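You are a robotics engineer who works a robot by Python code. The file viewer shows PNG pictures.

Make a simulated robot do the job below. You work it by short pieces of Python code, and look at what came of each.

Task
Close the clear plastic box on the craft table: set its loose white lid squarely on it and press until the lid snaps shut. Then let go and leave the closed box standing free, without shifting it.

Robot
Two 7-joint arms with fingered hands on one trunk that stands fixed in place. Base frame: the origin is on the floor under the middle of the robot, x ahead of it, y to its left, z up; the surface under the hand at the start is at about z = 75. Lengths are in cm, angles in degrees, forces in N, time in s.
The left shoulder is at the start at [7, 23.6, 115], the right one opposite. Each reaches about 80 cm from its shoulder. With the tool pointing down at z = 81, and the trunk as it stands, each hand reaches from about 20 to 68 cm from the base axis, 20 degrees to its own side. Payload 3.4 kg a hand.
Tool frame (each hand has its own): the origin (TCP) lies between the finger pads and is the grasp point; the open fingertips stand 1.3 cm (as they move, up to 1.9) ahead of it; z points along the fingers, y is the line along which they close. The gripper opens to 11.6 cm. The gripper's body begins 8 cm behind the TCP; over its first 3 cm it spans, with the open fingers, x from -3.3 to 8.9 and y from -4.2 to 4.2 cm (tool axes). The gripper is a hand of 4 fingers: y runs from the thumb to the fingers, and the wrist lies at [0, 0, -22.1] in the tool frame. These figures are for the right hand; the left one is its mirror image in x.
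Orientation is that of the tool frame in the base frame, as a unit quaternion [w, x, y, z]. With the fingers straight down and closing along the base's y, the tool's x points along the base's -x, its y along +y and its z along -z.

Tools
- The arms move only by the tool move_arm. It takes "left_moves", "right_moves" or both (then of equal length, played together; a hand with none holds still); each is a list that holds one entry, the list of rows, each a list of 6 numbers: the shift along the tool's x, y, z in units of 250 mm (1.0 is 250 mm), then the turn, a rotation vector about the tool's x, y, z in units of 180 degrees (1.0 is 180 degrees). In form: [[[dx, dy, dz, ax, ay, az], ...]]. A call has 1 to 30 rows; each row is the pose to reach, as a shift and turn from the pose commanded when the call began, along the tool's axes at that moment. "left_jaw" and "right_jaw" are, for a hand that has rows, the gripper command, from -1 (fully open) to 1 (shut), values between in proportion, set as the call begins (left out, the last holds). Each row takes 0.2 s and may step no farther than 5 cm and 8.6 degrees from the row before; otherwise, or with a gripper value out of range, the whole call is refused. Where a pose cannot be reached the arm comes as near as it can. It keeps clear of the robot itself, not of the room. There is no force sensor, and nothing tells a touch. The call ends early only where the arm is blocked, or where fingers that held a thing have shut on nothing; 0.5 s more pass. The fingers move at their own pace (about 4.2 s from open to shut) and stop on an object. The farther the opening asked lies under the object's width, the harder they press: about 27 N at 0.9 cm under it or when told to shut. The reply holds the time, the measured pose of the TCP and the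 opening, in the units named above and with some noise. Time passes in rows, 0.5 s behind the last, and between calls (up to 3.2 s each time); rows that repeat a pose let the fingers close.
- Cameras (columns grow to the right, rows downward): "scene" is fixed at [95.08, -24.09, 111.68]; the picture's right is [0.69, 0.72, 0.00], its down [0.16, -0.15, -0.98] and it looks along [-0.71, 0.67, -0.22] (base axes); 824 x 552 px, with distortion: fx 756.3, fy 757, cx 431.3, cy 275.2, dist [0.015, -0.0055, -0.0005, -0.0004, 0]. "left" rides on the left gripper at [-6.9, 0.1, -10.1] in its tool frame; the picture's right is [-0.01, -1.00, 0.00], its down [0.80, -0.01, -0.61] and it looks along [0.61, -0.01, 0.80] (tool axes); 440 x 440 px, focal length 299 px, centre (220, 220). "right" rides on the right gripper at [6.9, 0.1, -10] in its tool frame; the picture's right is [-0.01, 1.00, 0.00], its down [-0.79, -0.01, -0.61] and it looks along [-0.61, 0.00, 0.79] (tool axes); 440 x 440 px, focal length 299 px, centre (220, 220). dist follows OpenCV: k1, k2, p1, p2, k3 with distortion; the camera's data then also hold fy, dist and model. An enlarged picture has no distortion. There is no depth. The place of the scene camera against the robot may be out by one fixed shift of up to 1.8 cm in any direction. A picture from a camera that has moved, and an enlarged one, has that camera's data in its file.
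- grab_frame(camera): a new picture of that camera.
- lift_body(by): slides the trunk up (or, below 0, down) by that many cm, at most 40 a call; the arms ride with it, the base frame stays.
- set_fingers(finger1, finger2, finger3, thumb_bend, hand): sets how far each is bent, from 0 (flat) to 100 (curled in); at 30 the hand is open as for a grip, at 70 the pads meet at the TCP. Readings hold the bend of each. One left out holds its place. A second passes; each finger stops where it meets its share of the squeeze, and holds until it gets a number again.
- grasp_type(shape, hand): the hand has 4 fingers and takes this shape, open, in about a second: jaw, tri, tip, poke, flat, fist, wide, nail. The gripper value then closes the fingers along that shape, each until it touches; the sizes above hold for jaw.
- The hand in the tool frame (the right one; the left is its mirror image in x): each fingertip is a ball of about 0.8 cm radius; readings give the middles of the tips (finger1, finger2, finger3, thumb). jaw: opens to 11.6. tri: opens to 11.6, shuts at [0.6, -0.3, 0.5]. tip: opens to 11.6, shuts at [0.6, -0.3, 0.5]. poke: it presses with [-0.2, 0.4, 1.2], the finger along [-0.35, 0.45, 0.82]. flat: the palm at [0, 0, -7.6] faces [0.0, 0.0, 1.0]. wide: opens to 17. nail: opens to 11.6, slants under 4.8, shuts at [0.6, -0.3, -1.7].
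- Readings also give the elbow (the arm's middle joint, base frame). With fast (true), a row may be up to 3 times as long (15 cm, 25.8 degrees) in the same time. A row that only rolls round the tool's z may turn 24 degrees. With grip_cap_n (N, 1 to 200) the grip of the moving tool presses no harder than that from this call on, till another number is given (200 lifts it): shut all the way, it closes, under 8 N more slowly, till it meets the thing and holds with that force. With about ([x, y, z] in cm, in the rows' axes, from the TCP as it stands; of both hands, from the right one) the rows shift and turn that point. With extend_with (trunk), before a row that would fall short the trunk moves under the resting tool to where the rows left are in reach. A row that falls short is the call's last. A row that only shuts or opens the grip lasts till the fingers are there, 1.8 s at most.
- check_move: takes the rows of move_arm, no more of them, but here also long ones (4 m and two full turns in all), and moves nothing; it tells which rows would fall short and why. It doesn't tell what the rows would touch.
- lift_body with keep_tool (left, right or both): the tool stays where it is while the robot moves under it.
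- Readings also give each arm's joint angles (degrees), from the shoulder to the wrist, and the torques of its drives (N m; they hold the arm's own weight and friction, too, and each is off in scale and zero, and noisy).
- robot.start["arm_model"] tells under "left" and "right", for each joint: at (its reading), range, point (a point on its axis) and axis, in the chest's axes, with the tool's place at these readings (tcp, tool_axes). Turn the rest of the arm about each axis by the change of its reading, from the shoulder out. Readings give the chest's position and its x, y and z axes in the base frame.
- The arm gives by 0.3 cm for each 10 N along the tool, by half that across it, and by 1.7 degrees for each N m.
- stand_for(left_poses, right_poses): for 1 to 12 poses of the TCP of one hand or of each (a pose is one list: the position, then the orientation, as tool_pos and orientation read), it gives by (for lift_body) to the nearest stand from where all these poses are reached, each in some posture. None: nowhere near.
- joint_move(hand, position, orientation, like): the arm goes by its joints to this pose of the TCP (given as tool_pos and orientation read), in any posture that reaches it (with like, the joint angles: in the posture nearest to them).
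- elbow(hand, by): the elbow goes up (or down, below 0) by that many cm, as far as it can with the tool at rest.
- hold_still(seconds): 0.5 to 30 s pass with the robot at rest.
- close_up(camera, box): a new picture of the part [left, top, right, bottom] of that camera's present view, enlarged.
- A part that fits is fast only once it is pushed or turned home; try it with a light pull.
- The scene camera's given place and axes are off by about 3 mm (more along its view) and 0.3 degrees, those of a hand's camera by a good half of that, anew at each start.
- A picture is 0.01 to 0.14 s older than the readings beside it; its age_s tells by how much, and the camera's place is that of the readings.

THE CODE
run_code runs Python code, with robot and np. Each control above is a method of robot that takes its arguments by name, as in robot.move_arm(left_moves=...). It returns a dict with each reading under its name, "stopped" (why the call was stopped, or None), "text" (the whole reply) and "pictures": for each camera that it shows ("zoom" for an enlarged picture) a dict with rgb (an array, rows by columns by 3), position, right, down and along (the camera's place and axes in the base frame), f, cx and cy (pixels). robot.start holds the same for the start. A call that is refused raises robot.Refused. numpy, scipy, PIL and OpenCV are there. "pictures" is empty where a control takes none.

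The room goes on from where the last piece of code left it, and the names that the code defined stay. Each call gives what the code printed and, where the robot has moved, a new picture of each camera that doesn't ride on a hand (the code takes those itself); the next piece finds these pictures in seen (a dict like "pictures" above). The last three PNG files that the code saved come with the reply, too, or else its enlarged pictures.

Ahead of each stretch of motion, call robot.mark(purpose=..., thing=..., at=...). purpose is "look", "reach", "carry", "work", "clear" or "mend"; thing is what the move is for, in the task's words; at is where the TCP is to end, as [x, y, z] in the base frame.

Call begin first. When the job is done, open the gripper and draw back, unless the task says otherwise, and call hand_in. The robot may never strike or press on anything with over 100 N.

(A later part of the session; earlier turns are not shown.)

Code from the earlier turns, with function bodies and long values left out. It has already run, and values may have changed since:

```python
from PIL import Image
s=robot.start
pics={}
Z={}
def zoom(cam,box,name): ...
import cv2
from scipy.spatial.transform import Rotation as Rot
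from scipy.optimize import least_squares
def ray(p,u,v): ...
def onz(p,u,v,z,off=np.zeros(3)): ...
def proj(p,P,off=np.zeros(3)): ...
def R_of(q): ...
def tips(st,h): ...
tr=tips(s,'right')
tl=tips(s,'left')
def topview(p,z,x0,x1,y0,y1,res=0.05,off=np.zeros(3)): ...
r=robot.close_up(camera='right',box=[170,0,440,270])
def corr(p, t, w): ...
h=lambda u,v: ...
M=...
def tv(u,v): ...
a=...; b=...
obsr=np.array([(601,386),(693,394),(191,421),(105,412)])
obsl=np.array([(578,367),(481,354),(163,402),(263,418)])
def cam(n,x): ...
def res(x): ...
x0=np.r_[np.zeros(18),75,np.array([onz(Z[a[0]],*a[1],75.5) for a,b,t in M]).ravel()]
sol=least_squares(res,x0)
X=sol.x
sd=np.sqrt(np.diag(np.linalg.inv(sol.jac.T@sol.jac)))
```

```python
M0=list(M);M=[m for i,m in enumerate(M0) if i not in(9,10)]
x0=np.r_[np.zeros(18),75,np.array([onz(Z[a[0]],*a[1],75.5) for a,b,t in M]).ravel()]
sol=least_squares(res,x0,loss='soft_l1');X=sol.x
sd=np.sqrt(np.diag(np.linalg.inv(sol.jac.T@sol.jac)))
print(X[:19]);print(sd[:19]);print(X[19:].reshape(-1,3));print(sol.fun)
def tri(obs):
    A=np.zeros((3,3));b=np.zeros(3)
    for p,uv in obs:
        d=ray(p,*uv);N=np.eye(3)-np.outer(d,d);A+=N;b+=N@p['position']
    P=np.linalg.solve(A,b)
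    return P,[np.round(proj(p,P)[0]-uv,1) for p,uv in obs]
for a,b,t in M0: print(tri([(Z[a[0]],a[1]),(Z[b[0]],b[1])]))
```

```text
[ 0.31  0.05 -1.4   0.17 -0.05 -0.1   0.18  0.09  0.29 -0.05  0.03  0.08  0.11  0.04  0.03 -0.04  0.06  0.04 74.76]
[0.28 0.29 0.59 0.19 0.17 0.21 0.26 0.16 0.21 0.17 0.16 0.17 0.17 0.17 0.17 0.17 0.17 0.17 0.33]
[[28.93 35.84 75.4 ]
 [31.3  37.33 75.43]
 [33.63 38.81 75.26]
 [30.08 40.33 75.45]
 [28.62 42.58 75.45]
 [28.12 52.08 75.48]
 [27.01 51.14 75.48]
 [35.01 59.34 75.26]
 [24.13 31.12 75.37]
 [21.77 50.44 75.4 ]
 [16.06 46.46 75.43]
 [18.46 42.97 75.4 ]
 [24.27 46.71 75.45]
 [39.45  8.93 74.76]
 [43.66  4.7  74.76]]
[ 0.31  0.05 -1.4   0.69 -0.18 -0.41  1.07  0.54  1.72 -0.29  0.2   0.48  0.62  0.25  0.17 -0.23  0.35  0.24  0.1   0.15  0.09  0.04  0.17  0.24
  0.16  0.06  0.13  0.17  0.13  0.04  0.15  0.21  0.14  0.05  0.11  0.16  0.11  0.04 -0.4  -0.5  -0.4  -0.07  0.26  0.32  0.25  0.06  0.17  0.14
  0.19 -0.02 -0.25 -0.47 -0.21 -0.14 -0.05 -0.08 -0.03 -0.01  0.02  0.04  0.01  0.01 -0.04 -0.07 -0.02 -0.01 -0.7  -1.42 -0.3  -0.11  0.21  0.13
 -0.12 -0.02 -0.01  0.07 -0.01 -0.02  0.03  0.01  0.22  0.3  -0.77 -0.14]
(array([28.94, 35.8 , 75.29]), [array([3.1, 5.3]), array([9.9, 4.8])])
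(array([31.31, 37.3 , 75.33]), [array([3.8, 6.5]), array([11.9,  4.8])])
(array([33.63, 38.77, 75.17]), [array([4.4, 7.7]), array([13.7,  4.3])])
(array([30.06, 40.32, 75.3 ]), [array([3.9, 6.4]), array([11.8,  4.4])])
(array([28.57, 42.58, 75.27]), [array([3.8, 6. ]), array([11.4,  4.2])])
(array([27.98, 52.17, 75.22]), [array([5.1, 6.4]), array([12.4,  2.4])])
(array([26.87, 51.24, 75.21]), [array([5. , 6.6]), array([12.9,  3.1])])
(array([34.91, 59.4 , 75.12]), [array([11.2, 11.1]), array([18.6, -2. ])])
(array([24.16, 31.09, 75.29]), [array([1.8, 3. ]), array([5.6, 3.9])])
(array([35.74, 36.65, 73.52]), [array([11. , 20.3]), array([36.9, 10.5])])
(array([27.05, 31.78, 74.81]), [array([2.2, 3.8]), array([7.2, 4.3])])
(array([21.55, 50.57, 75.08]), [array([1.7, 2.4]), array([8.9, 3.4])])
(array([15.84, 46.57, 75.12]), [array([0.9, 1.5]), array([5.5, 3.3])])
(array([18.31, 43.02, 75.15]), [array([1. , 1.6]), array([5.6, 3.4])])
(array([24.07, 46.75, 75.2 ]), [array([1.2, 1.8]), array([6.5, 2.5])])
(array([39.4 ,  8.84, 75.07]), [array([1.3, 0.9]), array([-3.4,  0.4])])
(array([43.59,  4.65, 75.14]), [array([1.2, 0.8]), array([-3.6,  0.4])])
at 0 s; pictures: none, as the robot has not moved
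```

```python
from scipy.spatial import ConvexHull
def rr(cx,cy,ang,L,W,r,z,n=12):
    P=[]
    for k,(sx,sy) in enumerate([(1,1),(-1,1),(-1,-1),(1,-1)]):
        t=np.radians(np.linspace(90*k,90*k+90,n))
        P.append(np.c_[sx*(L/2-r)+r*np.cos(t),sy*(W/2-r)+r*np.sin(t)])
    P=np.vstack(P);a=np.radians(ang)
    P=P@np.array([[np.cos(a),np.sin(a)],[-np.sin(a),np.cos(a)]])+[cx,cy]
    return np.c_[P,np.full(len(P),z)]
def sdist(poly,pts):
    H=ConvexHull(poly)
    return (np.asarray(pts,float)@H.equations[:,:2].T+H.equations[:,2]).max(1)
def draw(p,polys,name,sc=1,pts=None):
    im=cv2.resize(p['rgb'],None,fx=sc,fy=sc,interpolation=cv2.INTER_CUBIC).copy()
    cols=[(255,0,0),(0,200,0),(0,0,255),(255,160,0),(255,0,255)]
    for i,P in enumerate(polys):
        uv=(proj(p,P)*sc*16).astype(np.int32)
        cv2.polylines(im,[uv],True,cols[i%5],1,cv2.LINE_AA,4)
    if pts is not None:
        for u,v in pts: cv2.circle(im,(int(u*sc),int(v*sc)),2,(255,255,0),-1)
    Image.fromarray(im).save(name+'.png')
cl=cam('zlid',X);cr=cam('zlidr',X);ct=cam('zt',X);cb=cam('zbox2',X)
jun=[(140,470),(152,490),(176,508),(205,521),(238,530),(272,534),(400,535),(510,535),(548,533),(583,527),(617,514),(652,493),(668,470),(150,410),(190,275),(215,190),(679,170),(679,250),(678,350),(676,450)]
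silr=[(280,31),(310,36),(335,50),(365,97),(392,140),(398,170),(392,200),(370,230),(296,297),(203,378),(170,403),(140,409),(110,400),(75,368),(45,335),(35,300),(40,268),(66,233),(160,132),(225,63),(250,41)]
bot=[(236,512),(246,534),(265,546),(552,514),(540,535),(518,547)]
def rl(p):
    cx,cy,a,L,W,r,zt,zb=p
    T=rr(cx,cy,a,L,W,r,zt);B=rr(cx,cy,a,L,W,r,zb)
    return np.r_[sdist(proj(cl,T),jun)/3,sdist(proj(cr,np.vstack([T,B])),silr)/1.5,sdist(proj(ct,B),bot)/2]
so=least_squares(rl,[48,15.5,-44,18,9.5,2.5,77,75.3]);LID=so.x;print(LID,so.fun)
draw(cr,[rr(*LID[:7]),rr(*LID[:6],LID[7])],'f1',2)
draw(ct,[rr(*LID[:7]),rr(*LID[:6],LID[7])],'f2',1)
rim=np.array([(80,365),(95,335),(130,308),(200,283),(430,212),(600,160),(800,102),(870,89),(950,85),(1030,90),(1100,103),(1300,160),(1450,207),(1500,230),(1540,265),(1551,295),(1540,340),(1500,366),(1300,437),(1100,507),(900,580),(800,610),(700,620),(600,614),(500,592),(300,520),(150,455),(100,425)])/2
base=np.array([(175,890),(220,935),(300,970),(450,1035),(520,1060),(620,1076),(720,1068),(800,1043),(960,980),(1200,880),(1350,817),(1395,790)])/2
def rb(p):
    cx,cy,a,L,W,r,zt,L2,W2,r2=p
    T=np.vstack([rr(cx,cy,a,L,W,r,zt),rr(cx,cy,a,L,W,r,zt-.45)]);B=rr(cx,cy,a,L2,W2,r2,X[18]+.05)
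    return np.r_[sdist(proj(cb,T),rim),sdist(proj(cb,B),base)]
so=least_squares(rb,[52,52,85,17,9.5,2.5,81.5,15,8,2]);BOX=so.x;print(BOX,so.fun)
draw(cb,[rr(*BOX[:7]),rr(*BOX[:3],*BOX[7:],X[18])],'f3',2)
```

```text
[ 48.21  15.73 -45.29  17.01   9.77   2.93  77.37  75.86] [ 1.07  1.02  0.6   0.53  0.62  0.7   0.1  -0.53 -0.39 -0.05 -0.32  0.18 -0.48  0.16  0.59  0.91 -1.69 -0.89 -0.22  0.21 -0.54 -0.85  0.85 -0.04
 -0.2   0.3   1.    0.29  1.54  1.76  1.02 -0.19 -0.38  0.12 -1.   -1.84 -1.89 -1.12 -0.41 -0.3  -0.48  0.47  1.11  0.5  -0.98  0.25 -0.45]
[52.03 53.71 83.55 16.66  9.19  2.85 80.67 14.55  7.18  2.15] [ 2.02 -1.5  -0.73  0.33  0.72  0.78 -0.54  0.04  0.97  1.48  0.65  0.69  0.11 -0.62 -2.21  0.34  0.02  0.87  0.19 -0.95 -0.68 -0.16  1.59  1.88
  0.72  0.71 -2.54 -0.82 -0.92  0.2  -0.1   0.09  0.42  0.7  -1.08 -0.34  0.8  -0.04 -0.79  1.05]
at 0 s; pictures: f1.png, f2.png, f3.png
```

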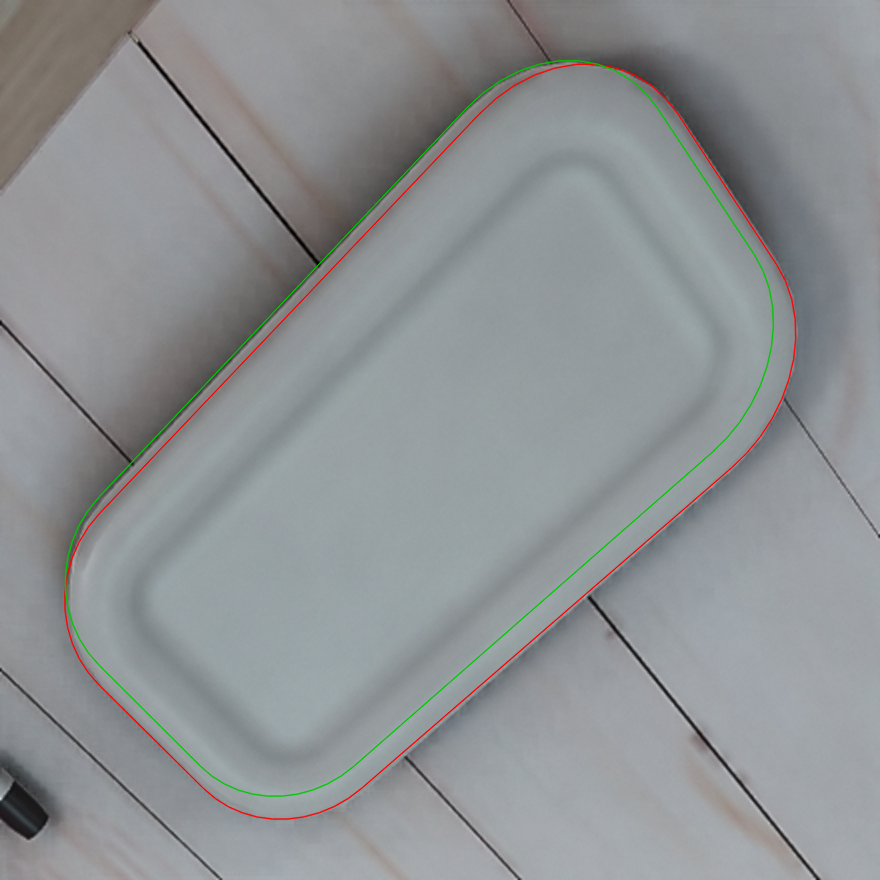

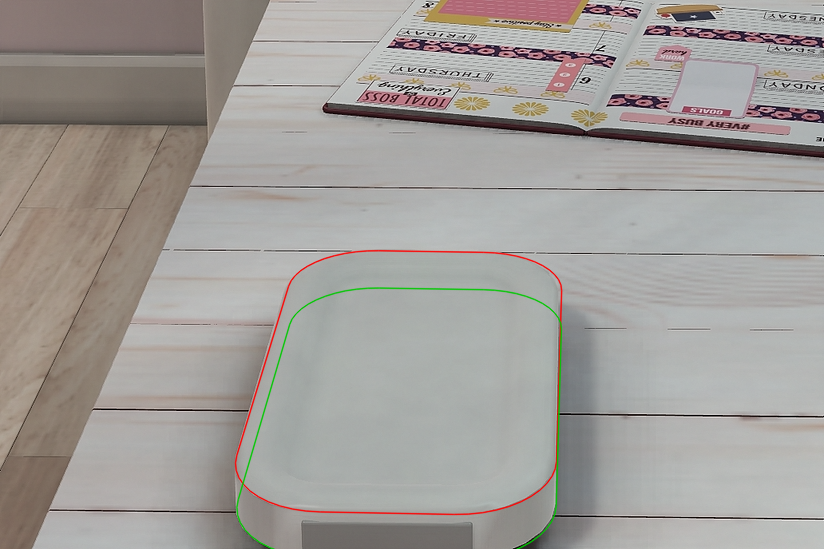

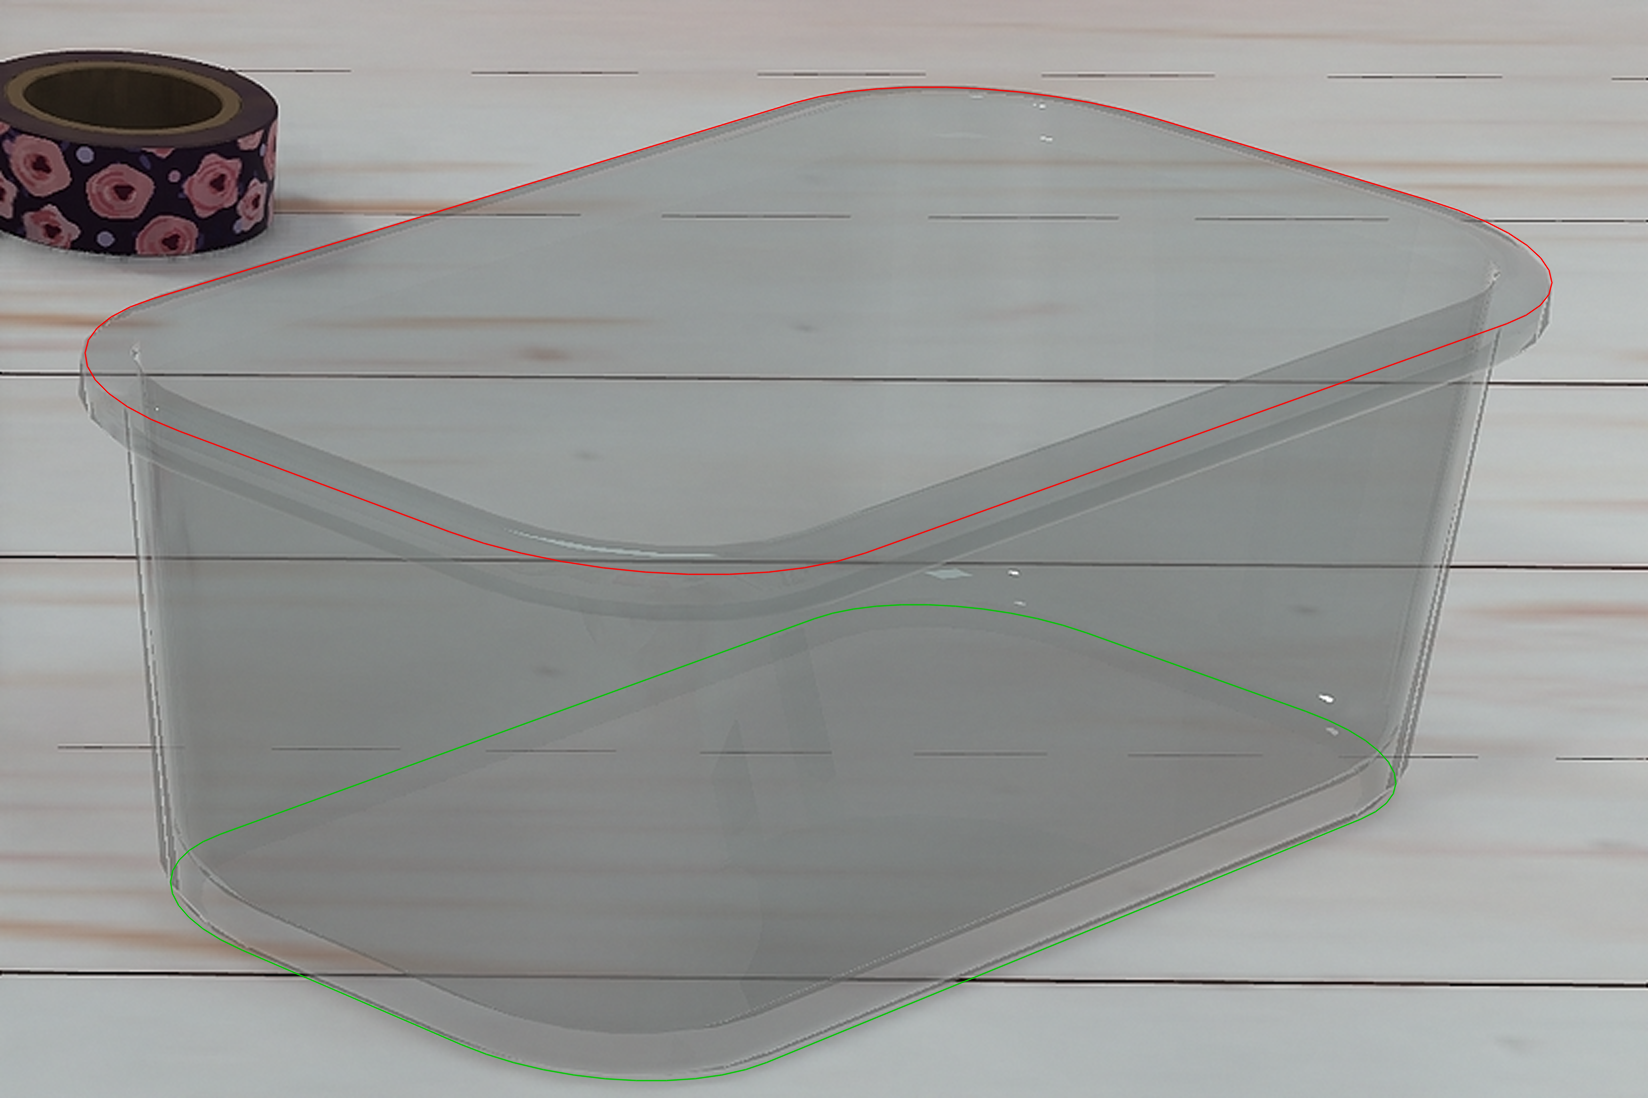

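```python
def Rdown(yaw,tilt=0):
    # tool x heading = yaw; tilt about the tool's y
    return Rot.from_euler('z',yaw-180,degrees=True)*R_of([0,0,1,0])*Rot.from_euler('y',tilt,degrees=True)
def quat(R): q=R.as_quat();return [q[3],q[0],q[1],q[2]]
CMD={h_:(np.array(s[h_+'_tool_pos'],float),Rdown(180)) for h_ in('left','right')}
def rows(hand,poses):
    p0,R0=CMD[hand]
    return [[list(map(float,np.r_[R0.inv().apply(np.array(p)-p0)/25,(R0.inv()*R).as_rotvec()/np.pi])) for p,R in poses]]
def ease(n,a=.25):
    t=np.linspace(0,1,2001);v=np.minimum(1,np.minimum(t,1-t)/a);c=np.cumsum(v);c/=c[-1]
    return np.interp(np.arange(1,n+1)/n,t,c)
def line(A,B,n):
    w=(A[1].inv()*B[1]).as_rotvec()
    return [(A[0]+(np.array(B[0])-A[0])*t,A[1]*Rot.from_rotvec(w*t)) for t in ease(n)]
def show(r,hands=('left',)):
    print('t',r['time_s'],'stopped',r['stopped'])
    for h_ in hands:
        for k in['tool_pos','orientation','gripper_width','bend','fingertips','joint angles','joint torques','elbow']: print(' ',h_,k,r[h_+'_'+k])
        print('  cmd',CMD[h_][0],'rot err',np.degrees((CMD[h_][1].inv()*R_of(r[h_+'_orientation'])).as_rotvec()))
    print('  chest',r['chest position'])
pre=(np.array([45.4,18.5,87.]),Rdown(-45.3))
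park=(np.array([39.,-9.,107.]),Rdown(180+77,-15))
print(park[1].apply([0,0,1]),park[1].apply([-.61,0,.79]),park[0]+park[1].apply([6.9,0,-10]))
PL=line(CMD['left'],pre,23);PR=line(CMD['right'],park,15);PR+= [PR[-1]]*8
print(robot.check_move(left_moves=rows('left',PL),right_moves=rows('right',PR))['text'])
full=[PL[10],pre,([48.2,15.7,77],Rdown(-45.3)),([48.2,15.7,87],Rdown(-45.3)),([52,53.7,87],Rdown(-96.45)),([52,53.7,80.5],Rdown(-96.45))]
print(robot.check_move(left_moves=rows('left',full),right_moves=rows('right',[park]*6))['text'])
full=[(PL[10][0],Rdown(160)),(pre[0],Rdown(134.7)),([48.2,15.7,77],Rdown(134.7)),([48.2,15.7,87],Rdown(134.7)),([52,53.7,87],Rdown(83.55)),([52,53.7,80.5],Rdown(83.55))]
print(robot.check_move(left_moves=rows('left',full),right_moves=rows('right',[park]*6))['text'])
print(robot.grab_frame(camera='left')['text'])
```

```text
[ 0.06  0.25 -0.97] [ 0.18  0.77 -0.61] [ 36.92 -18.02 114.87]
every row is in reach
left fingertips at the last pose, as now bent (base frame): [[39.4, 15.1, 86.5], [42.0, 12.4, 86.5], [51.4, 21.7, 86.5], [48.7, 24.4, 86.5]]
right fingertips at the last pose, as now bent (base frame): [[32.1, -9.4, 106.2], [32.9, -5.8, 107.2], [45.7, -8.7, 107.2], [44.9, -12.3, 106.2]]
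every row is in reach
left fingertips at the last pose, as now bent (base frame): [[45.7, 56.2, 80.1], [45.2, 52.4, 80.1], [58.3, 51.0, 80.1], [58.8, 54.7, 80.1]]
right fingertips at the last pose, as now bent (base frame): [[32.1, -9.4, 106.2], [32.9, -5.8, 107.2], [45.7, -8.7, 107.2], [44.9, -12.3, 106.2]]
left hand would fall short: row 5, 6 (row 5: joint 7 at its end (1 is at the shoulder); short by 6.6 cm and 8.0 degrees; another posture of the arm reaches the last pose; with extend_with the robot looks for a place from which the rows are in reach)
left fingertips at the last pose, as now bent (base frame): [[58.3, 51.0, 80.1], [58.8, 54.7, 80.1], [45.7, 56.2, 80.1], [45.2, 52.4, 80.1]]
right fingertips at the last pose, as now bent (base frame): [[32.1, -9.4, 106.2], [32.9, -5.8, 107.2], [45.7, -8.7, 107.2], [44.9, -12.3, 106.2]]
taken
at 0 s; pictures: scene
```

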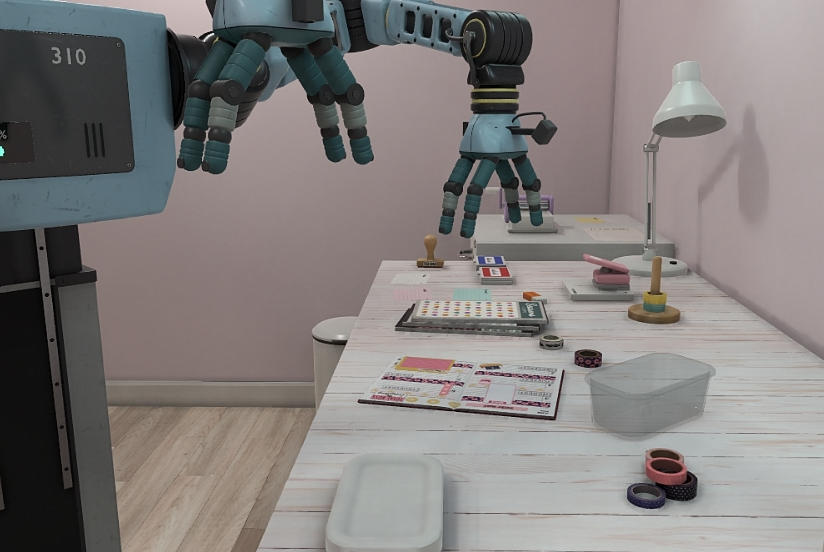

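```python
LOG=[]
def go(left=None,right=None,**kw):
    a={}
    if left is not None:a['left_moves']=rows('left',left)
    if right is not None:a['right_moves']=rows('right',right)
    r=robot.move_arm(**a,**kw)
    if left is not None:CMD['left']=(np.array(left[-1][0],float),left[-1][1])
    if right is not None:CMD['right']=(np.array(right[-1][0],float),right[-1][1])
    LOG.append(r)
    if r['stopped']: print(r['text'])
    return r
robot.mark(purpose='reach',thing='white lid',at=[45.4,18.5,87.0])
r=go(PL,PR);show(r,('left','right'))
for c in['left','right']:
    p=robot.grab_frame(camera=c)['pictures'][c];Z[c+'1']=p
    Image.fromarray(p['rgb']).resize((880,880),Image.LANCZOS).save(c+'1.png')
```

```text
t 5.9 stopped None
  left tool_pos [45.31, 18.23, 87.03]
  left orientation [0.001, 0.923, -0.385, 0.001]
  left gripper_width 11.58
  left bend [30.0, 30.0, 30.0, 30.0]
  left fingertips [[-1.91, 6.62, 0.45], [1.9, 6.54, 0.49], [1.94, -6.62, 0.55], [-1.86, -6.58, 0.6]]
  left joint angles [54.3, 44.2, -57.5, 107.6, -112.4, 102.1, 98.4]
  left joint torques [12.8, 3.48, 4.04, 1.44, -0.05, 0.07, -0.01]
  left elbow [24.9, 41.09, 104.13]
  cmd [45.4 18.5 87. ] rot err [-0.06  0.15 -0.02]
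  right tool_pos [38.85, -9.18, 107.23]
  right orientation [0.103, -0.618, 0.775, 0.082]
  right gripper_width 11.59
  right bend [30.0, 30.0, 30.0, 30.0]
  right fingertips [[1.92, 6.64, 0.49], [-1.89, 6.59, 0.56], [-1.86, -6.61, 0.47], [1.82, -6.59, 0.53]]
  right joint angles [91.5, 45.6, -65.3, 119.0, 104.1, -96.6, -90.7]
  right joint torques [8.53, -0.13, 5.55, -0.8, 0.18, 0.24, -0.02]
  right elbow [27.88, -41.25, 116.83]
  cmd [ 39.  -9. 107.] rot err [-0.02 -0.13 -0.14]
  chest [0.24, -0.06, 115.05]
at 6 s; pictures: scene, left1.png, right1.png
```

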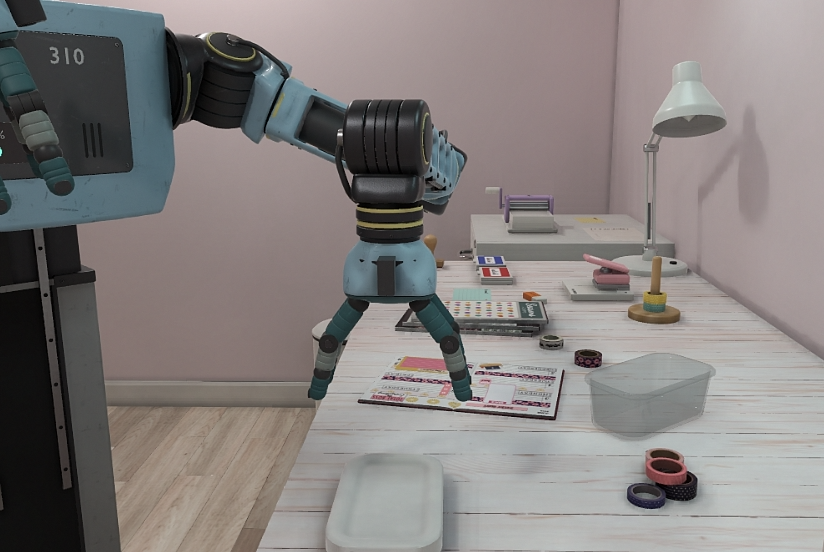

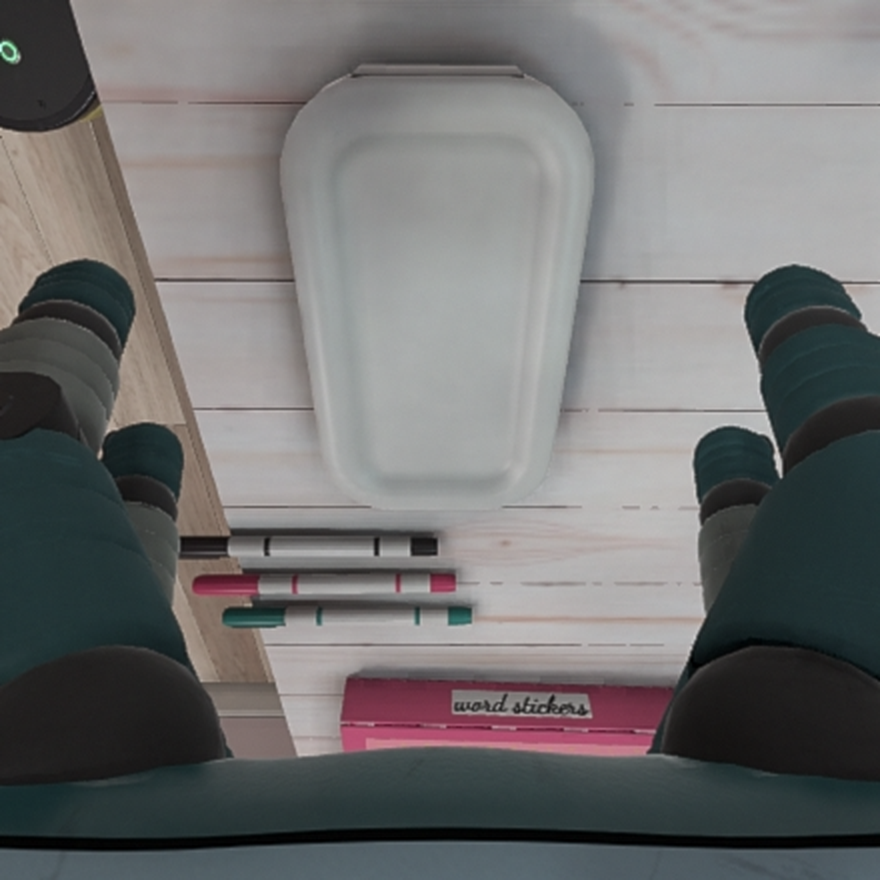

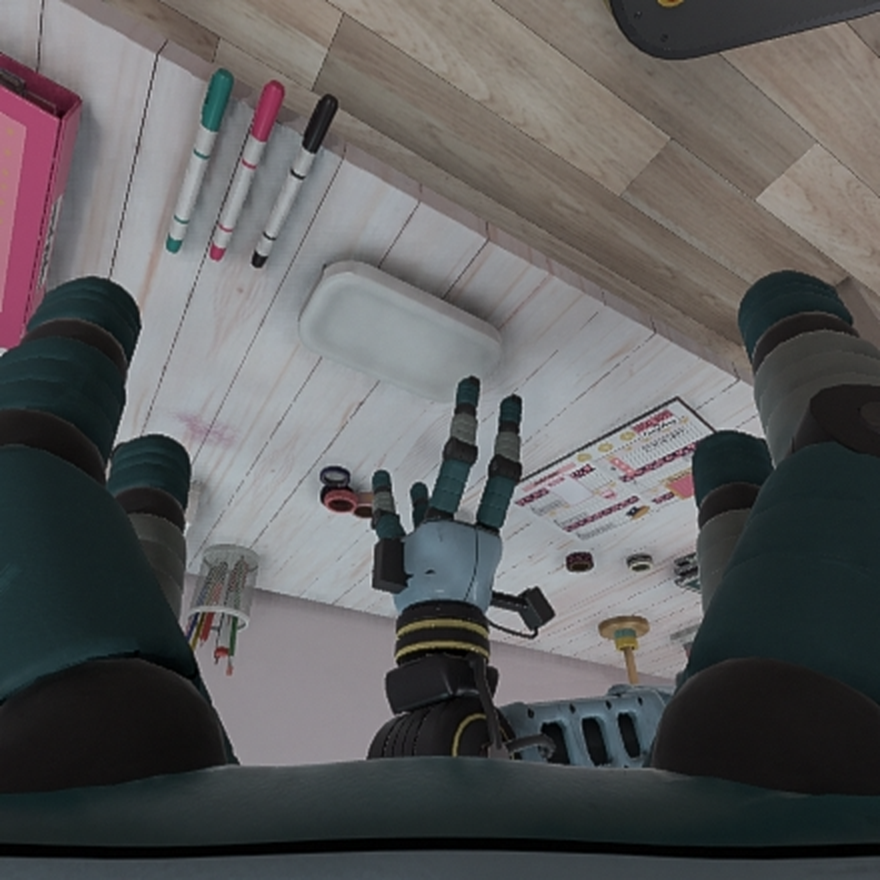

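```python
def zoom2(cam_,box,name,sc=2,flip=False):
    p=robot.close_up(camera=cam_,box=box)['pictures']['zoom']
    if flip:
        p=dict(p);H,W=p['rgb'].shape[:2];p['rgb']=np.ascontiguousarray(p['rgb'][::-1,::-1]);p['right']=-p['right'];p['down']=-p['down'];p['cx']=W-p['cx'];p['cy']=H-p['cy'];p['flip']=True
    Z[name]=p
    im=Image.fromarray(p['rgb']);im.resize((im.width*sc,im.height*sc),Image.LANCZOS).save(name+'.png');return p
zoom2('right',[140,105,260,225],'r1lid',flip=True)
zoom2('right',[60,10,260,210],'r1pen')
zoom2('left',[70,20,370,320],'l1lid')
r1=r
```

```text
at 6 s; pictures: r1lid.png, r1pen.png, l1lid.png
```

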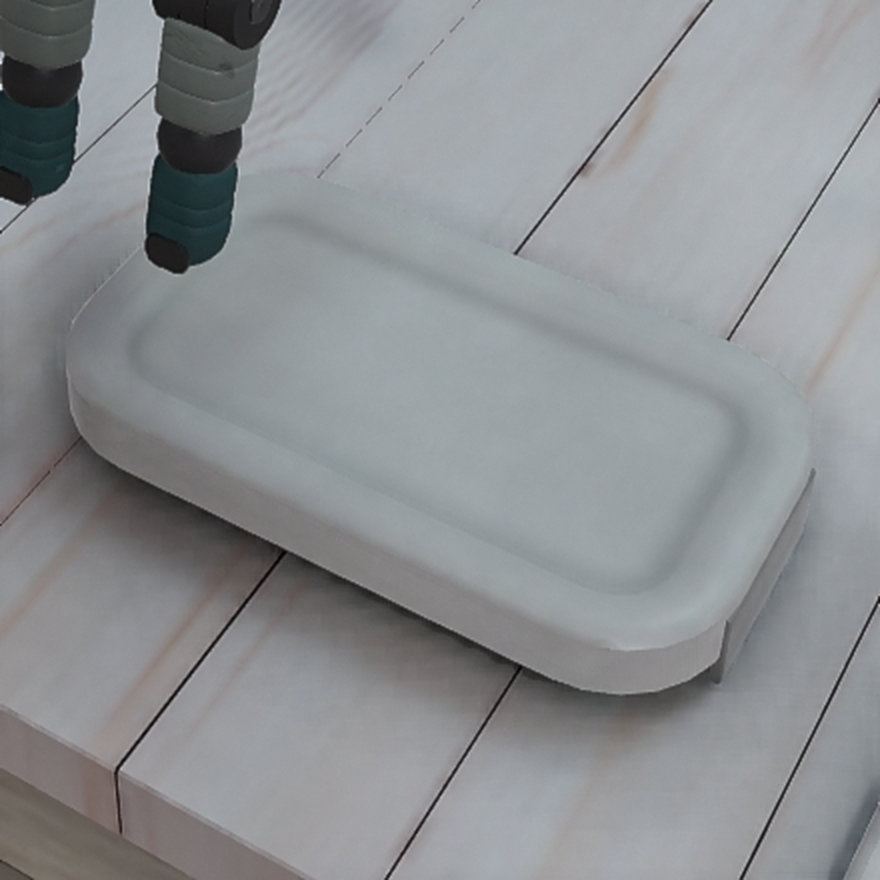

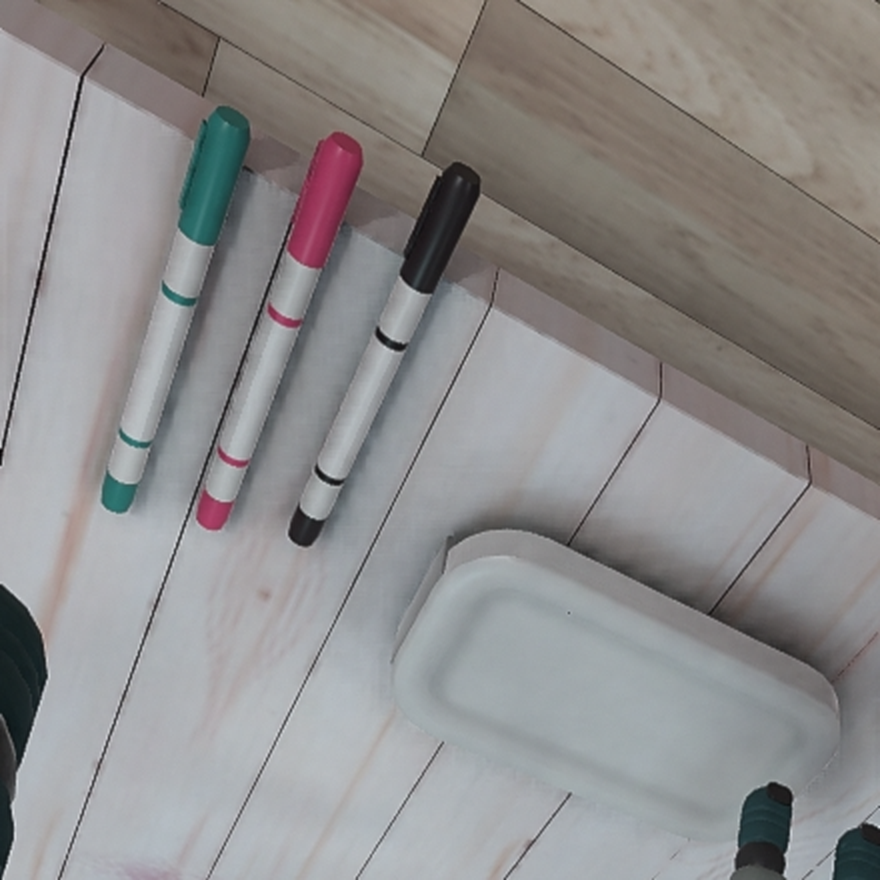

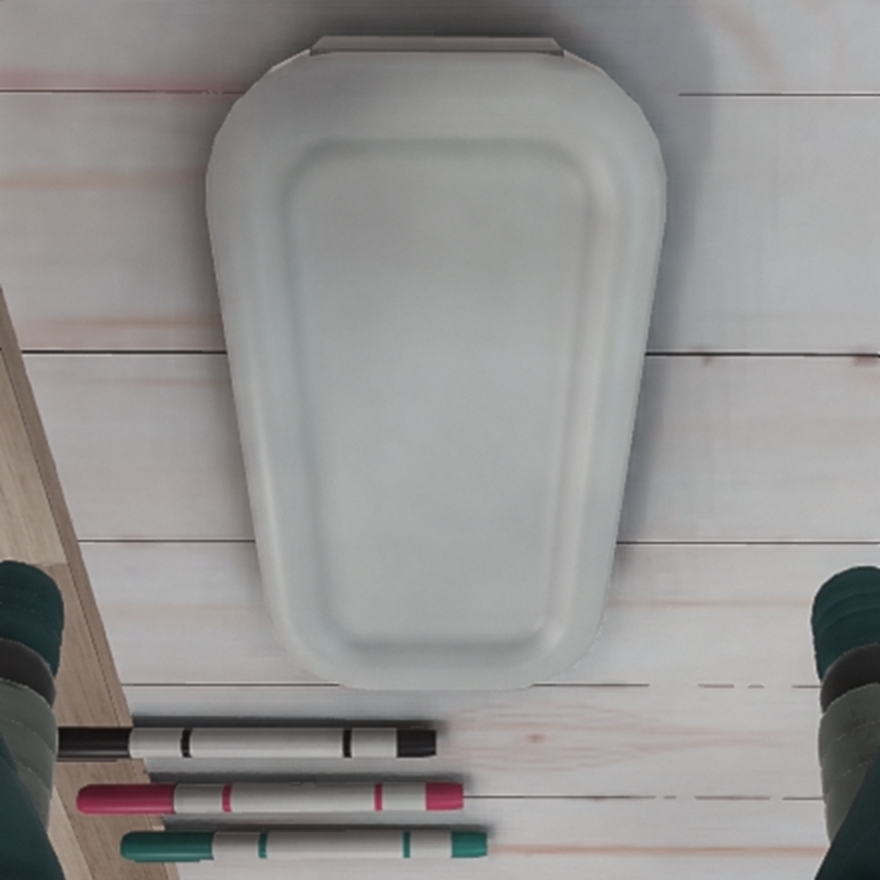

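```python
zoom2('right',[262,192,362,292],'r1plan',flip=True)
zoom2('scene',[295,310,490,440],'s1f',sc=1)
zoom2('right',[180,180,270,270],'r1f',flip=True)
t1=tips(r1,'left');print(t1);print(proj(corr(Z['s1f'],X[:3],X[3:6]),t1));print(proj(Z['r1f'],t1)*2)
```

```text
[[39.26 14.93 86.58]
 [42.   12.28 86.55]
 [51.38 21.51 86.48]
 [48.68 24.18 86.42]]
[[113.67 280.03]
 [ 87.04 343.08]
 [698.19 354.89]
 [695.29 294.82]]
[[145.45 665.28]
 [361.84 755.81]
 [785.53 319.71]
 [595.08 260.6 ]]
at 6 s; pictures: r1plan.png, s1f.png, r1f.png
```

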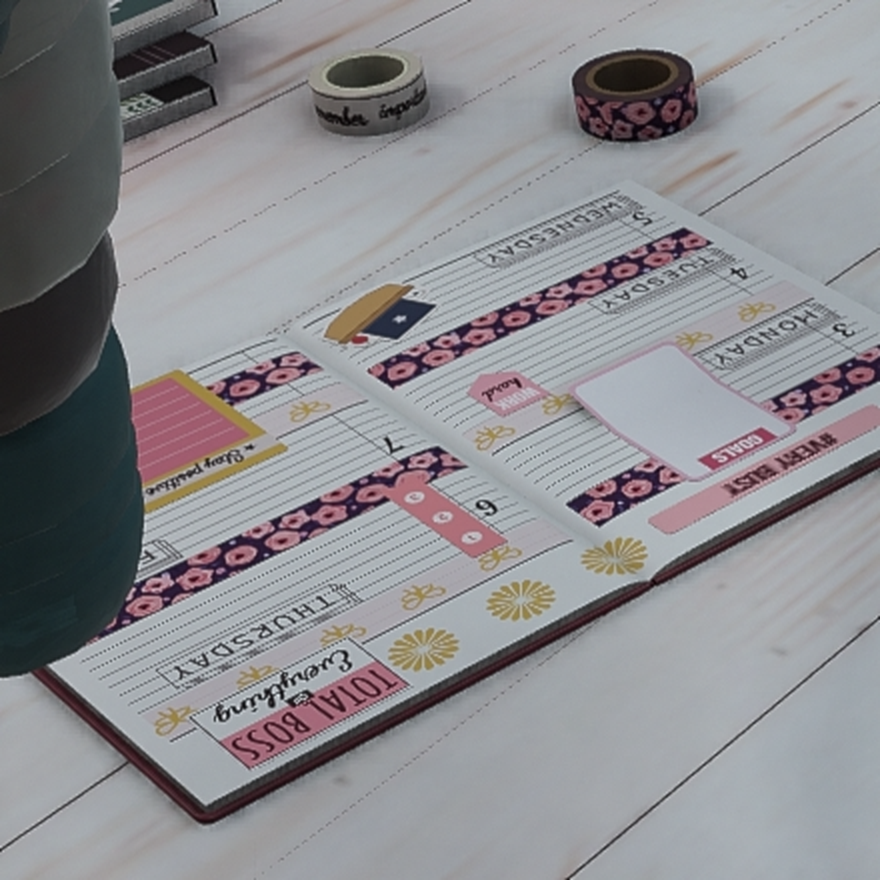

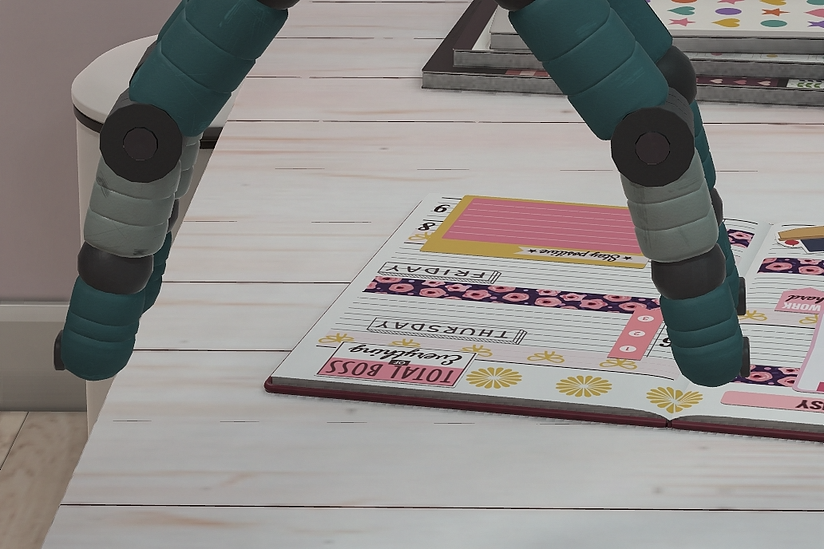

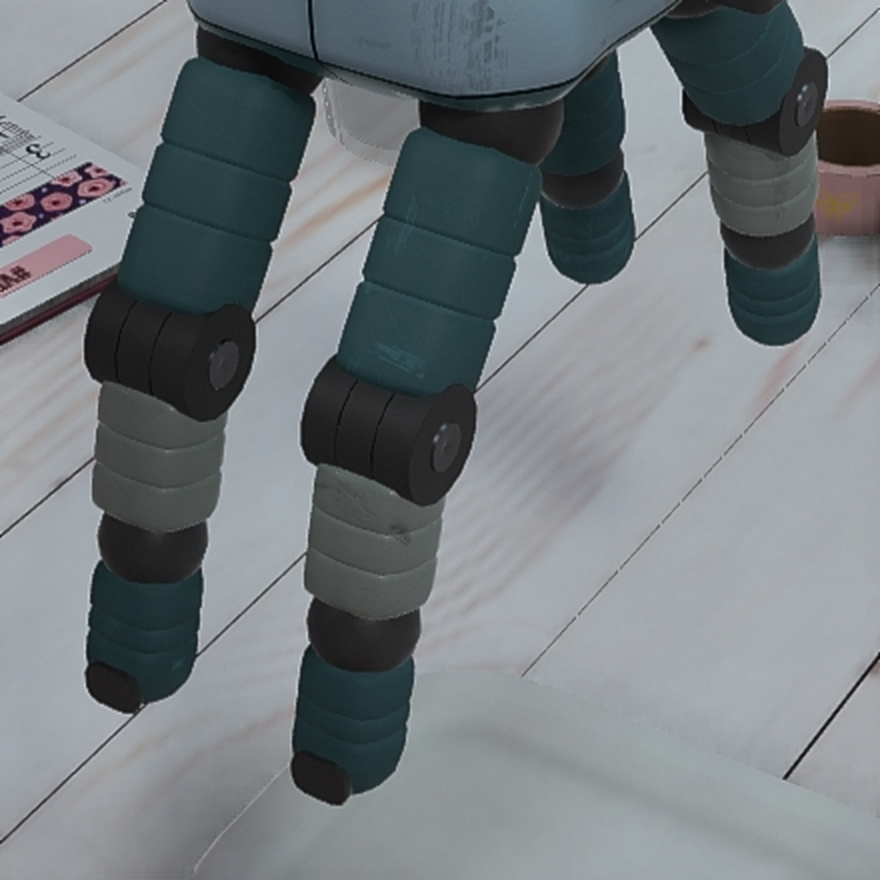

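```python
Z['right0']=pics['right']
VIEW={'zleft':('L',0),'zleft2':('L',0),'zleft3':('L',0),'ztr':('R',1),'zlidr':('R',1),'right0':('R',1),'l1lid':('L',2),'r1lid':('R',3),'r1pen':('R',3),'r1plan':('R',3),'r1f':('R',3)}
def ccam(p,kind,x,view=None):
    i={'S':0,'L':6,'R':12}[kind];t=x[i:i+3].copy();w=x[i+3:i+6].copy()
    if view is not None: t+=x[19+6*view:22+6*view];w+=x[22+6*view:25+6*view]
    if p.get('flip'): t*=[-1,-1,1];w*=[-1,-1,1]
    return corr(p,t,w)
def cam(n,x):
    k,v=VIEW.get(n,('S',None));return ccam(Z[n],k,x,v)
F=[([a,b],t) for a,b,t in M[:13]]
for i,uv in [(0,(423,650)),(1,(521,600)),(2,(613,557)),(3,(471,538)),(4,(415,498)),(5,(401,320)),(6,(359,340)),(7,(630,181)),(9,(172,378)),(12,(258,436))]:
    F[i][0].append(('r1plan',h(*uv)))
F+=[([M[13][0],M[13][1],('r1lid',h(118,770)),('r1pen',h(809,484)),('l1lid',h(21,351))],1),
([M[14][0],M[14][1],('r1pen',h(660,399)),('l1lid',h(79,541))],1),
([('r1pen',h(494,304)),('l1lid',h(123,684))],1),
([('r1pen',h(265,594)),('l1lid',h(536,737)),('right0',h(455,329))],1),
([('l1lid',h(866,358)),('r1lid',h(585,171)),('zlidr',(350,371))],1),
([('zleft2',h(755,694)),('zp1',(168,403)),('r1plan',h(335,783))],1),
([('zleft2',h(783,68)),('zp1',(601,514)),('r1plan',h(779,647))],1),
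([('zleft2',h(580,151)),('r1plan',h(721,565))],1)]
junr=np.array([(600,648),(635,650),(670,645),(700,634)])/2
botr=np.array([(80,437),(105,460),(200,508),(284,550),(400,607),(520,666),(575,689),(620,695),(660,690),(700,674)])/2
sil1=np.array([(66,360),(73,322),(100,288),(135,254),(518,253),(728,339),(790,380)])/2
sill=np.array([(272,69),(240,97),(217,137),(206,185),(208,230),(226,352),(256,541),(272,625),(300,668),(600,68),(635,100),(657,140),(667,190),(664,235),(646,353),(617,542),(600,632),(440,690)])/2
junl=np.array([(340,53),(440,53),(540,54)])/2
NV=4;o=19+6*NV
def res2(x):
    C={n:cam(n,x) for n in set(n for f,t in F for n,_ in f)|{'zfr','zfl','s1f','r1f','zlid'}}
    r=list(x[0:3]/1.0)+list(x[3:6]/.25)+list(x[6:18]/.17)+list((x[19:o].reshape(-1,6)/[.04,.04,.04,.08,.08,.08]).ravel())
    P=x[o+8:].reshape(-1,3)
    for (f,t),p in zip(F,P):
        for n,uv in f: r+=list((proj(C[n],p)[0]-uv)/(1.0 if n in VIEW else 1.5))
        if t: r.append((p[2]-x[18])/.02)
    r+=list((proj(C['zfr'],tr)-obsr).mean(0)/4)+list((proj(C['zfl'],tl)-obsl).mean(0)/4)
    r+=list((proj(C['s1f'],t1[1:3])-[(97,343),(707,349)]).mean(0)/3)+list((proj(C['r1f'],t1)-np.array([(141,650),(348,738),(774,298),(590,238)])/2).mean(0)/2)
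    cx,cy,a,L,W,rad,zt,zb=x[o:o+8];T=rr(cx,cy,a,L,W,rad,zt);B=rr(cx,cy,a,L,W,rad,zb);A=np.vstack([T,B])
    r+=list(np.r_[sdist(proj(C['zlid'],T),jun)/4,sdist(proj(C['zlidr'],A),silr)/2,sdist(proj(C['zt'],B),bot)/3,sdist(proj(C['r1lid'],T),junr)/2,sdist(proj(C['r1lid'],B),botr)/2,sdist(proj(C['r1lid'],A),sil1)/2,sdist(proj(C['l1lid'],A),sill)/1.5,sdist(proj(C['l1lid'],T),junl)/1.5])
    return np.array(r)
x0=np.r_[X[:19],np.zeros(6*NV),LID,np.array([onz(Z[f[0][0]],*f[0][1],75.2) for f,t in F]).ravel()]
sol=least_squares(res2,x0,loss='soft_l1',max_nfev=25);X2=sol.x
sd=np.sqrt(np.diag(np.linalg.inv(sol.jac.T@sol.jac)))
print(X2[:19]);print(sd[:19]);print(X2[19:o].reshape(-1,6));LID=X2[o:o+8];print(LID,sd[o:o+8]);print(np.round(sol.fun,1))
for n in['l1lid','r1lid']: draw(cam(n,X2),[rr(*LID[:7]),rr(*LID[:6],LID[7])],'f_'+n,2)
```

```text
[-0.03 -0.04 -1.62  0.07  0.22  0.05 -0.12  0.06  0.34 -0.03 -0.08  0.27 -0.12 -0.15  0.12  0.05  0.03  0.15 74.7 ]
[0.2  0.15 0.21 0.11 0.13 0.13 0.09 0.09 0.08 0.14 0.15 0.15 0.11 0.12 0.13 0.12 0.12 0.13 0.08]
[[ 0.02  0.01  0.02 -0.04  0.03  0.03]
 [ 0.01  0.01  0.01 -0.04  0.02  0.02]
 [-0.02 -0.01 -0.01  0.03 -0.05  0.  ]
 [-0.02 -0.02 -0.    0.05 -0.01  0.  ]]
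[ 48.11  15.62 -45.17  16.97   9.82   3.01  77.22  75.69] [0.05 0.05 0.23 0.07 0.05 0.07 0.08 0.09]
[-0.  -0.  -1.6  0.3  0.9  0.2 -0.7  0.3  2.  -0.2 -0.4  1.6 -0.7 -0.9  0.7  0.3  0.2  0.9  0.4  0.3  0.4 -0.4  0.3  0.4  0.3  0.2  0.3 -0.5  0.3
  0.3 -0.6 -0.3 -0.2  0.3 -0.6  0.  -0.5 -0.4 -0.1  0.7 -0.2  0.1  0.1  0.4  0.2  0.2  0.1 -0.1  0.3  0.4  0.3  0.3  0.1 -0.3  0.1  0.5  0.4 -0.2
  0.5  0.5  0.2  0.3  0.3  0.2  0.  -0.1  0.2  0.   0.2  0.3 -0.3 -0.3 -0.3 -0.5 -0.7  0.2 -0.2 -0.6  0.1  0.5  0.1  0.2  0.5 -0.2  0.1  0.1  0.3
 -0.4  0.1  1.  -0.2 -0.3 -0.2 -0.1  0.4 -0.8  0.2  0.2 -0.8 -0.4 -0.1 -0.1 -0.  -0.  -0.1 -0.2 -0.1 -0.   0.3 -2.8  0.1  0.2 -1.2 -0.5  1.7  0.4
 -0.2 -0.5 -0.2  0.4  0.3 -0.2  0.3  0.5 -0.1  0.6  1.  -0.2  0.2  0.1  0.1 -0.6 -0.3  0.  -0.9  0.5 -1.  -0.4 -0.1  0.2  0.2  0.  -0.1 -0.7  0.3
 -0.   0.1 -0.3  0.5 -0.3 -0.5 -0.4  0.   0.   0.2 -0.6 -1.   2.4 -0.6 -0.6 -0.1 -0.2  0.2 -0.1 -0.4  1.7  0.2 -0.4 -0.2 -0.  10.   0.4  1.   0.7
 -2.1 -1.  -2.3  0.1  0.3  1.   0.6  0.5  0.2  0.  -0.   0.  -0.3 -0.6 -0.4  0.  -0.1  0.4 -0.1 -0.1 -0.2 -0.3 -0.2  0.2  0.3  0.4  0.1 -0.2  0.5
 -0.4 -0.6 -0.2  0.3 -0.5  0.2  0.2 -0.1 -0.3  0.1  0.5 -0.1 -0.3 -0.4 -0.2  0.1 -0.   0.1  0.2  0.4 -0.1 -0.5  0.2 -0.3  0.  -0.1 -0.1  0.1  0.6
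  0.  -0.2  0.   0.1  0.1  0.1 -0.1 -0.2  0.   0.   0.  -0.  -0.3  0.4  0.1 -0.1 -0.2  0.1 -0.4 -0.3  0.1  0.3 -0.1 -0.8  0.7  0.1  0.3 -0.2 -0.3
  0.   0.  -0.1 -0.2  0.1  0.2  0.3  0.1]
at 6 s; pictures: f_l1lid.png, f_r1lid.png
```

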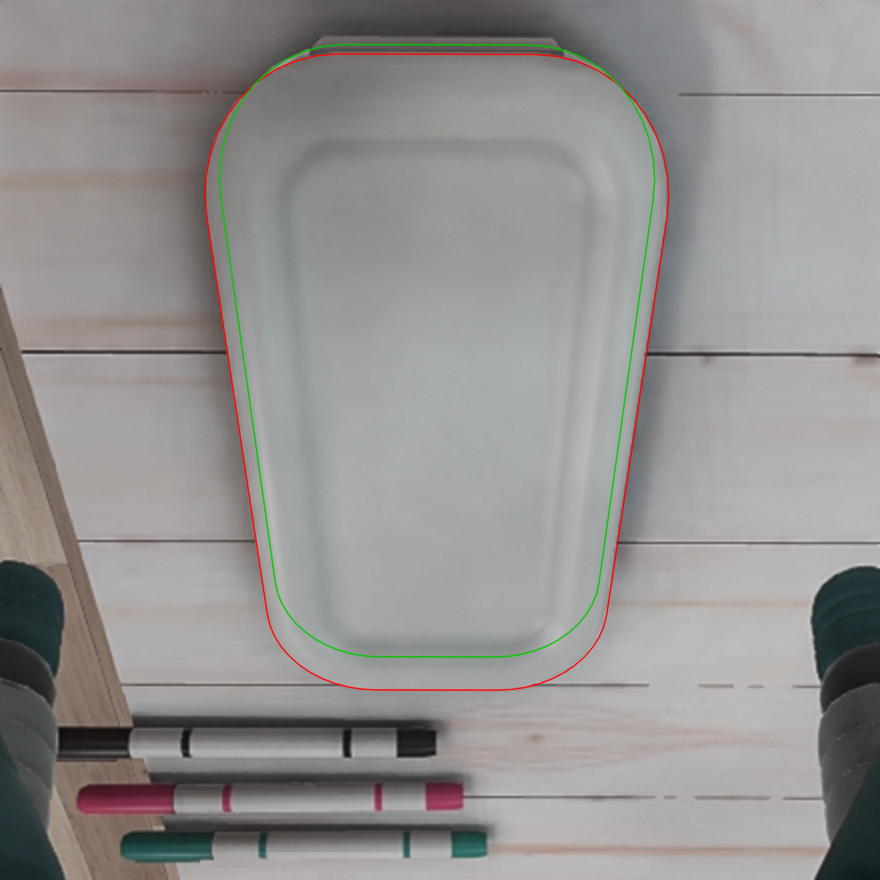

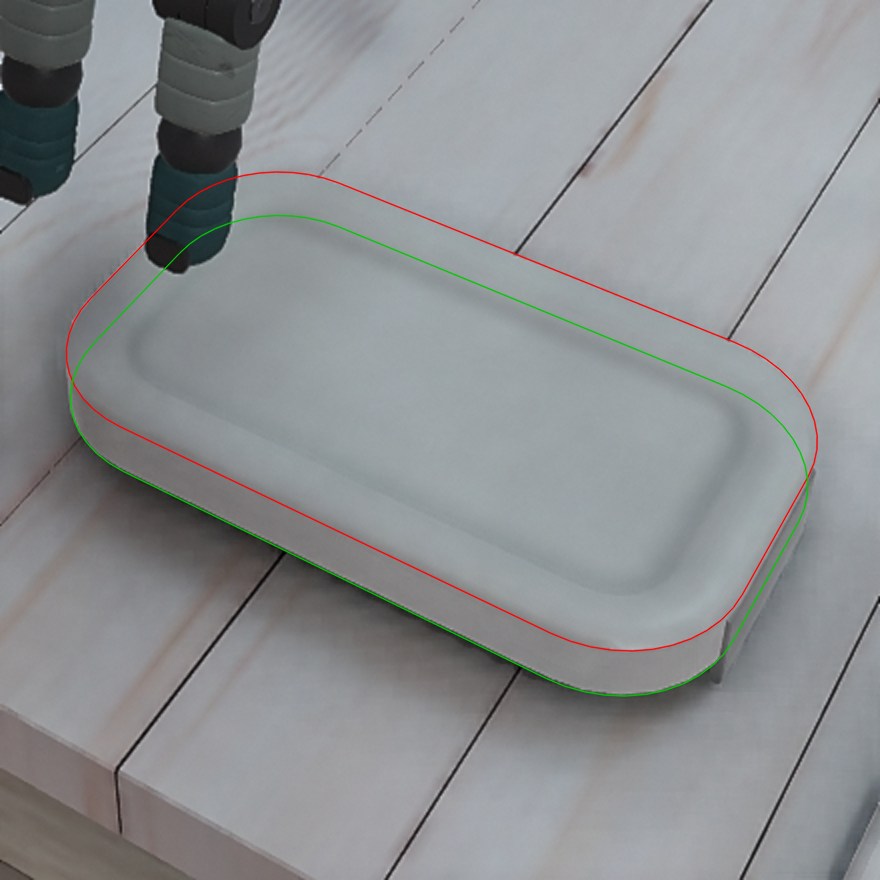

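```python
off=CMD['left'][0]-np.array(r1['left_tool_pos'])
g=(np.array([48.11,15.62,77.1])+off,Rdown(-45.2))
robot.mark(purpose='reach',thing='white lid',at=[48.1,15.6,77.1])
r=go(line(CMD['left'],g,8));show(r)
err=np.array(r['left_tool_pos'])-[48.11,15.62,77.1]
if not r['stopped'] and np.linalg.norm(err)<0.35:
    r=go([g],left_jaw=1);show(r)
rg=r;print(tips(r,'left'))
zoom2('right',[140,105,260,225],'r2lid',flip=True)
zoom2('scene',[280,412,490,552],'s2lid',sc=1)
zoom2('left',[0,0,440,440],'l2')
```

```text
t 8.0 stopped None
  left tool_pos [48.25, 15.69, 77.06]
  left orientation [0.001, 0.923, -0.385, 0.0]
  left gripper_width 11.58
  left bend [30.0, 30.0, 30.0, 30.0]
  left fingertips [[-1.91, 6.62, 0.45], [1.9, 6.54, 0.49], [1.94, -6.62, 0.55], [-1.86, -6.58, 0.6]]
  left joint angles [50.0, 35.0, -64.6, 91.5, -121.9, 90.3, 93.7]
  left joint torques [13.41, 1.66, 3.4, 2.15, -0.21, -0.04, 0.01]
  left elbow [26.1, 37.34, 100.56]
  cmd [48.2  15.89 77.07] rot err [-0.11  0.04  0.08]
  chest [0.26, -0.08, 115.05]
t 9.6 stopped None
  left tool_pos [48.26, 15.7, 77.05]
  left orientation [0.002, 0.923, -0.385, 0.001]
  left gripper_width 9.15
  left bend [38.0, 39.0, 39.0, 39.0]
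  left fingertips [[-1.85, 5.41, 0.51], [1.88, 5.38, 0.45], [1.8, -5.32, 0.42], [-1.89, -5.28, 0.52]]
  left joint angles [49.9, 35.0, -64.5, 91.5, -121.9, 90.3, 93.8]
  left joint torques [13.88, 2.85, 3.56, 2.13, -0.08, 0.05, 0.04]
  left elbow [26.1, 37.34, 100.56]
  cmd [48.2  15.89 77.07] rot err [-0.17  0.19  0.08]
  chest [0.26, -0.08, 115.05]
[[43.11 13.21 76.55]
 [45.76 10.58 76.62]
 [53.31 18.16 76.62]
 [50.68 20.76 76.51]]
at 10 s; pictures: scene, r2lid.png, s2lid.png, l2.png
```

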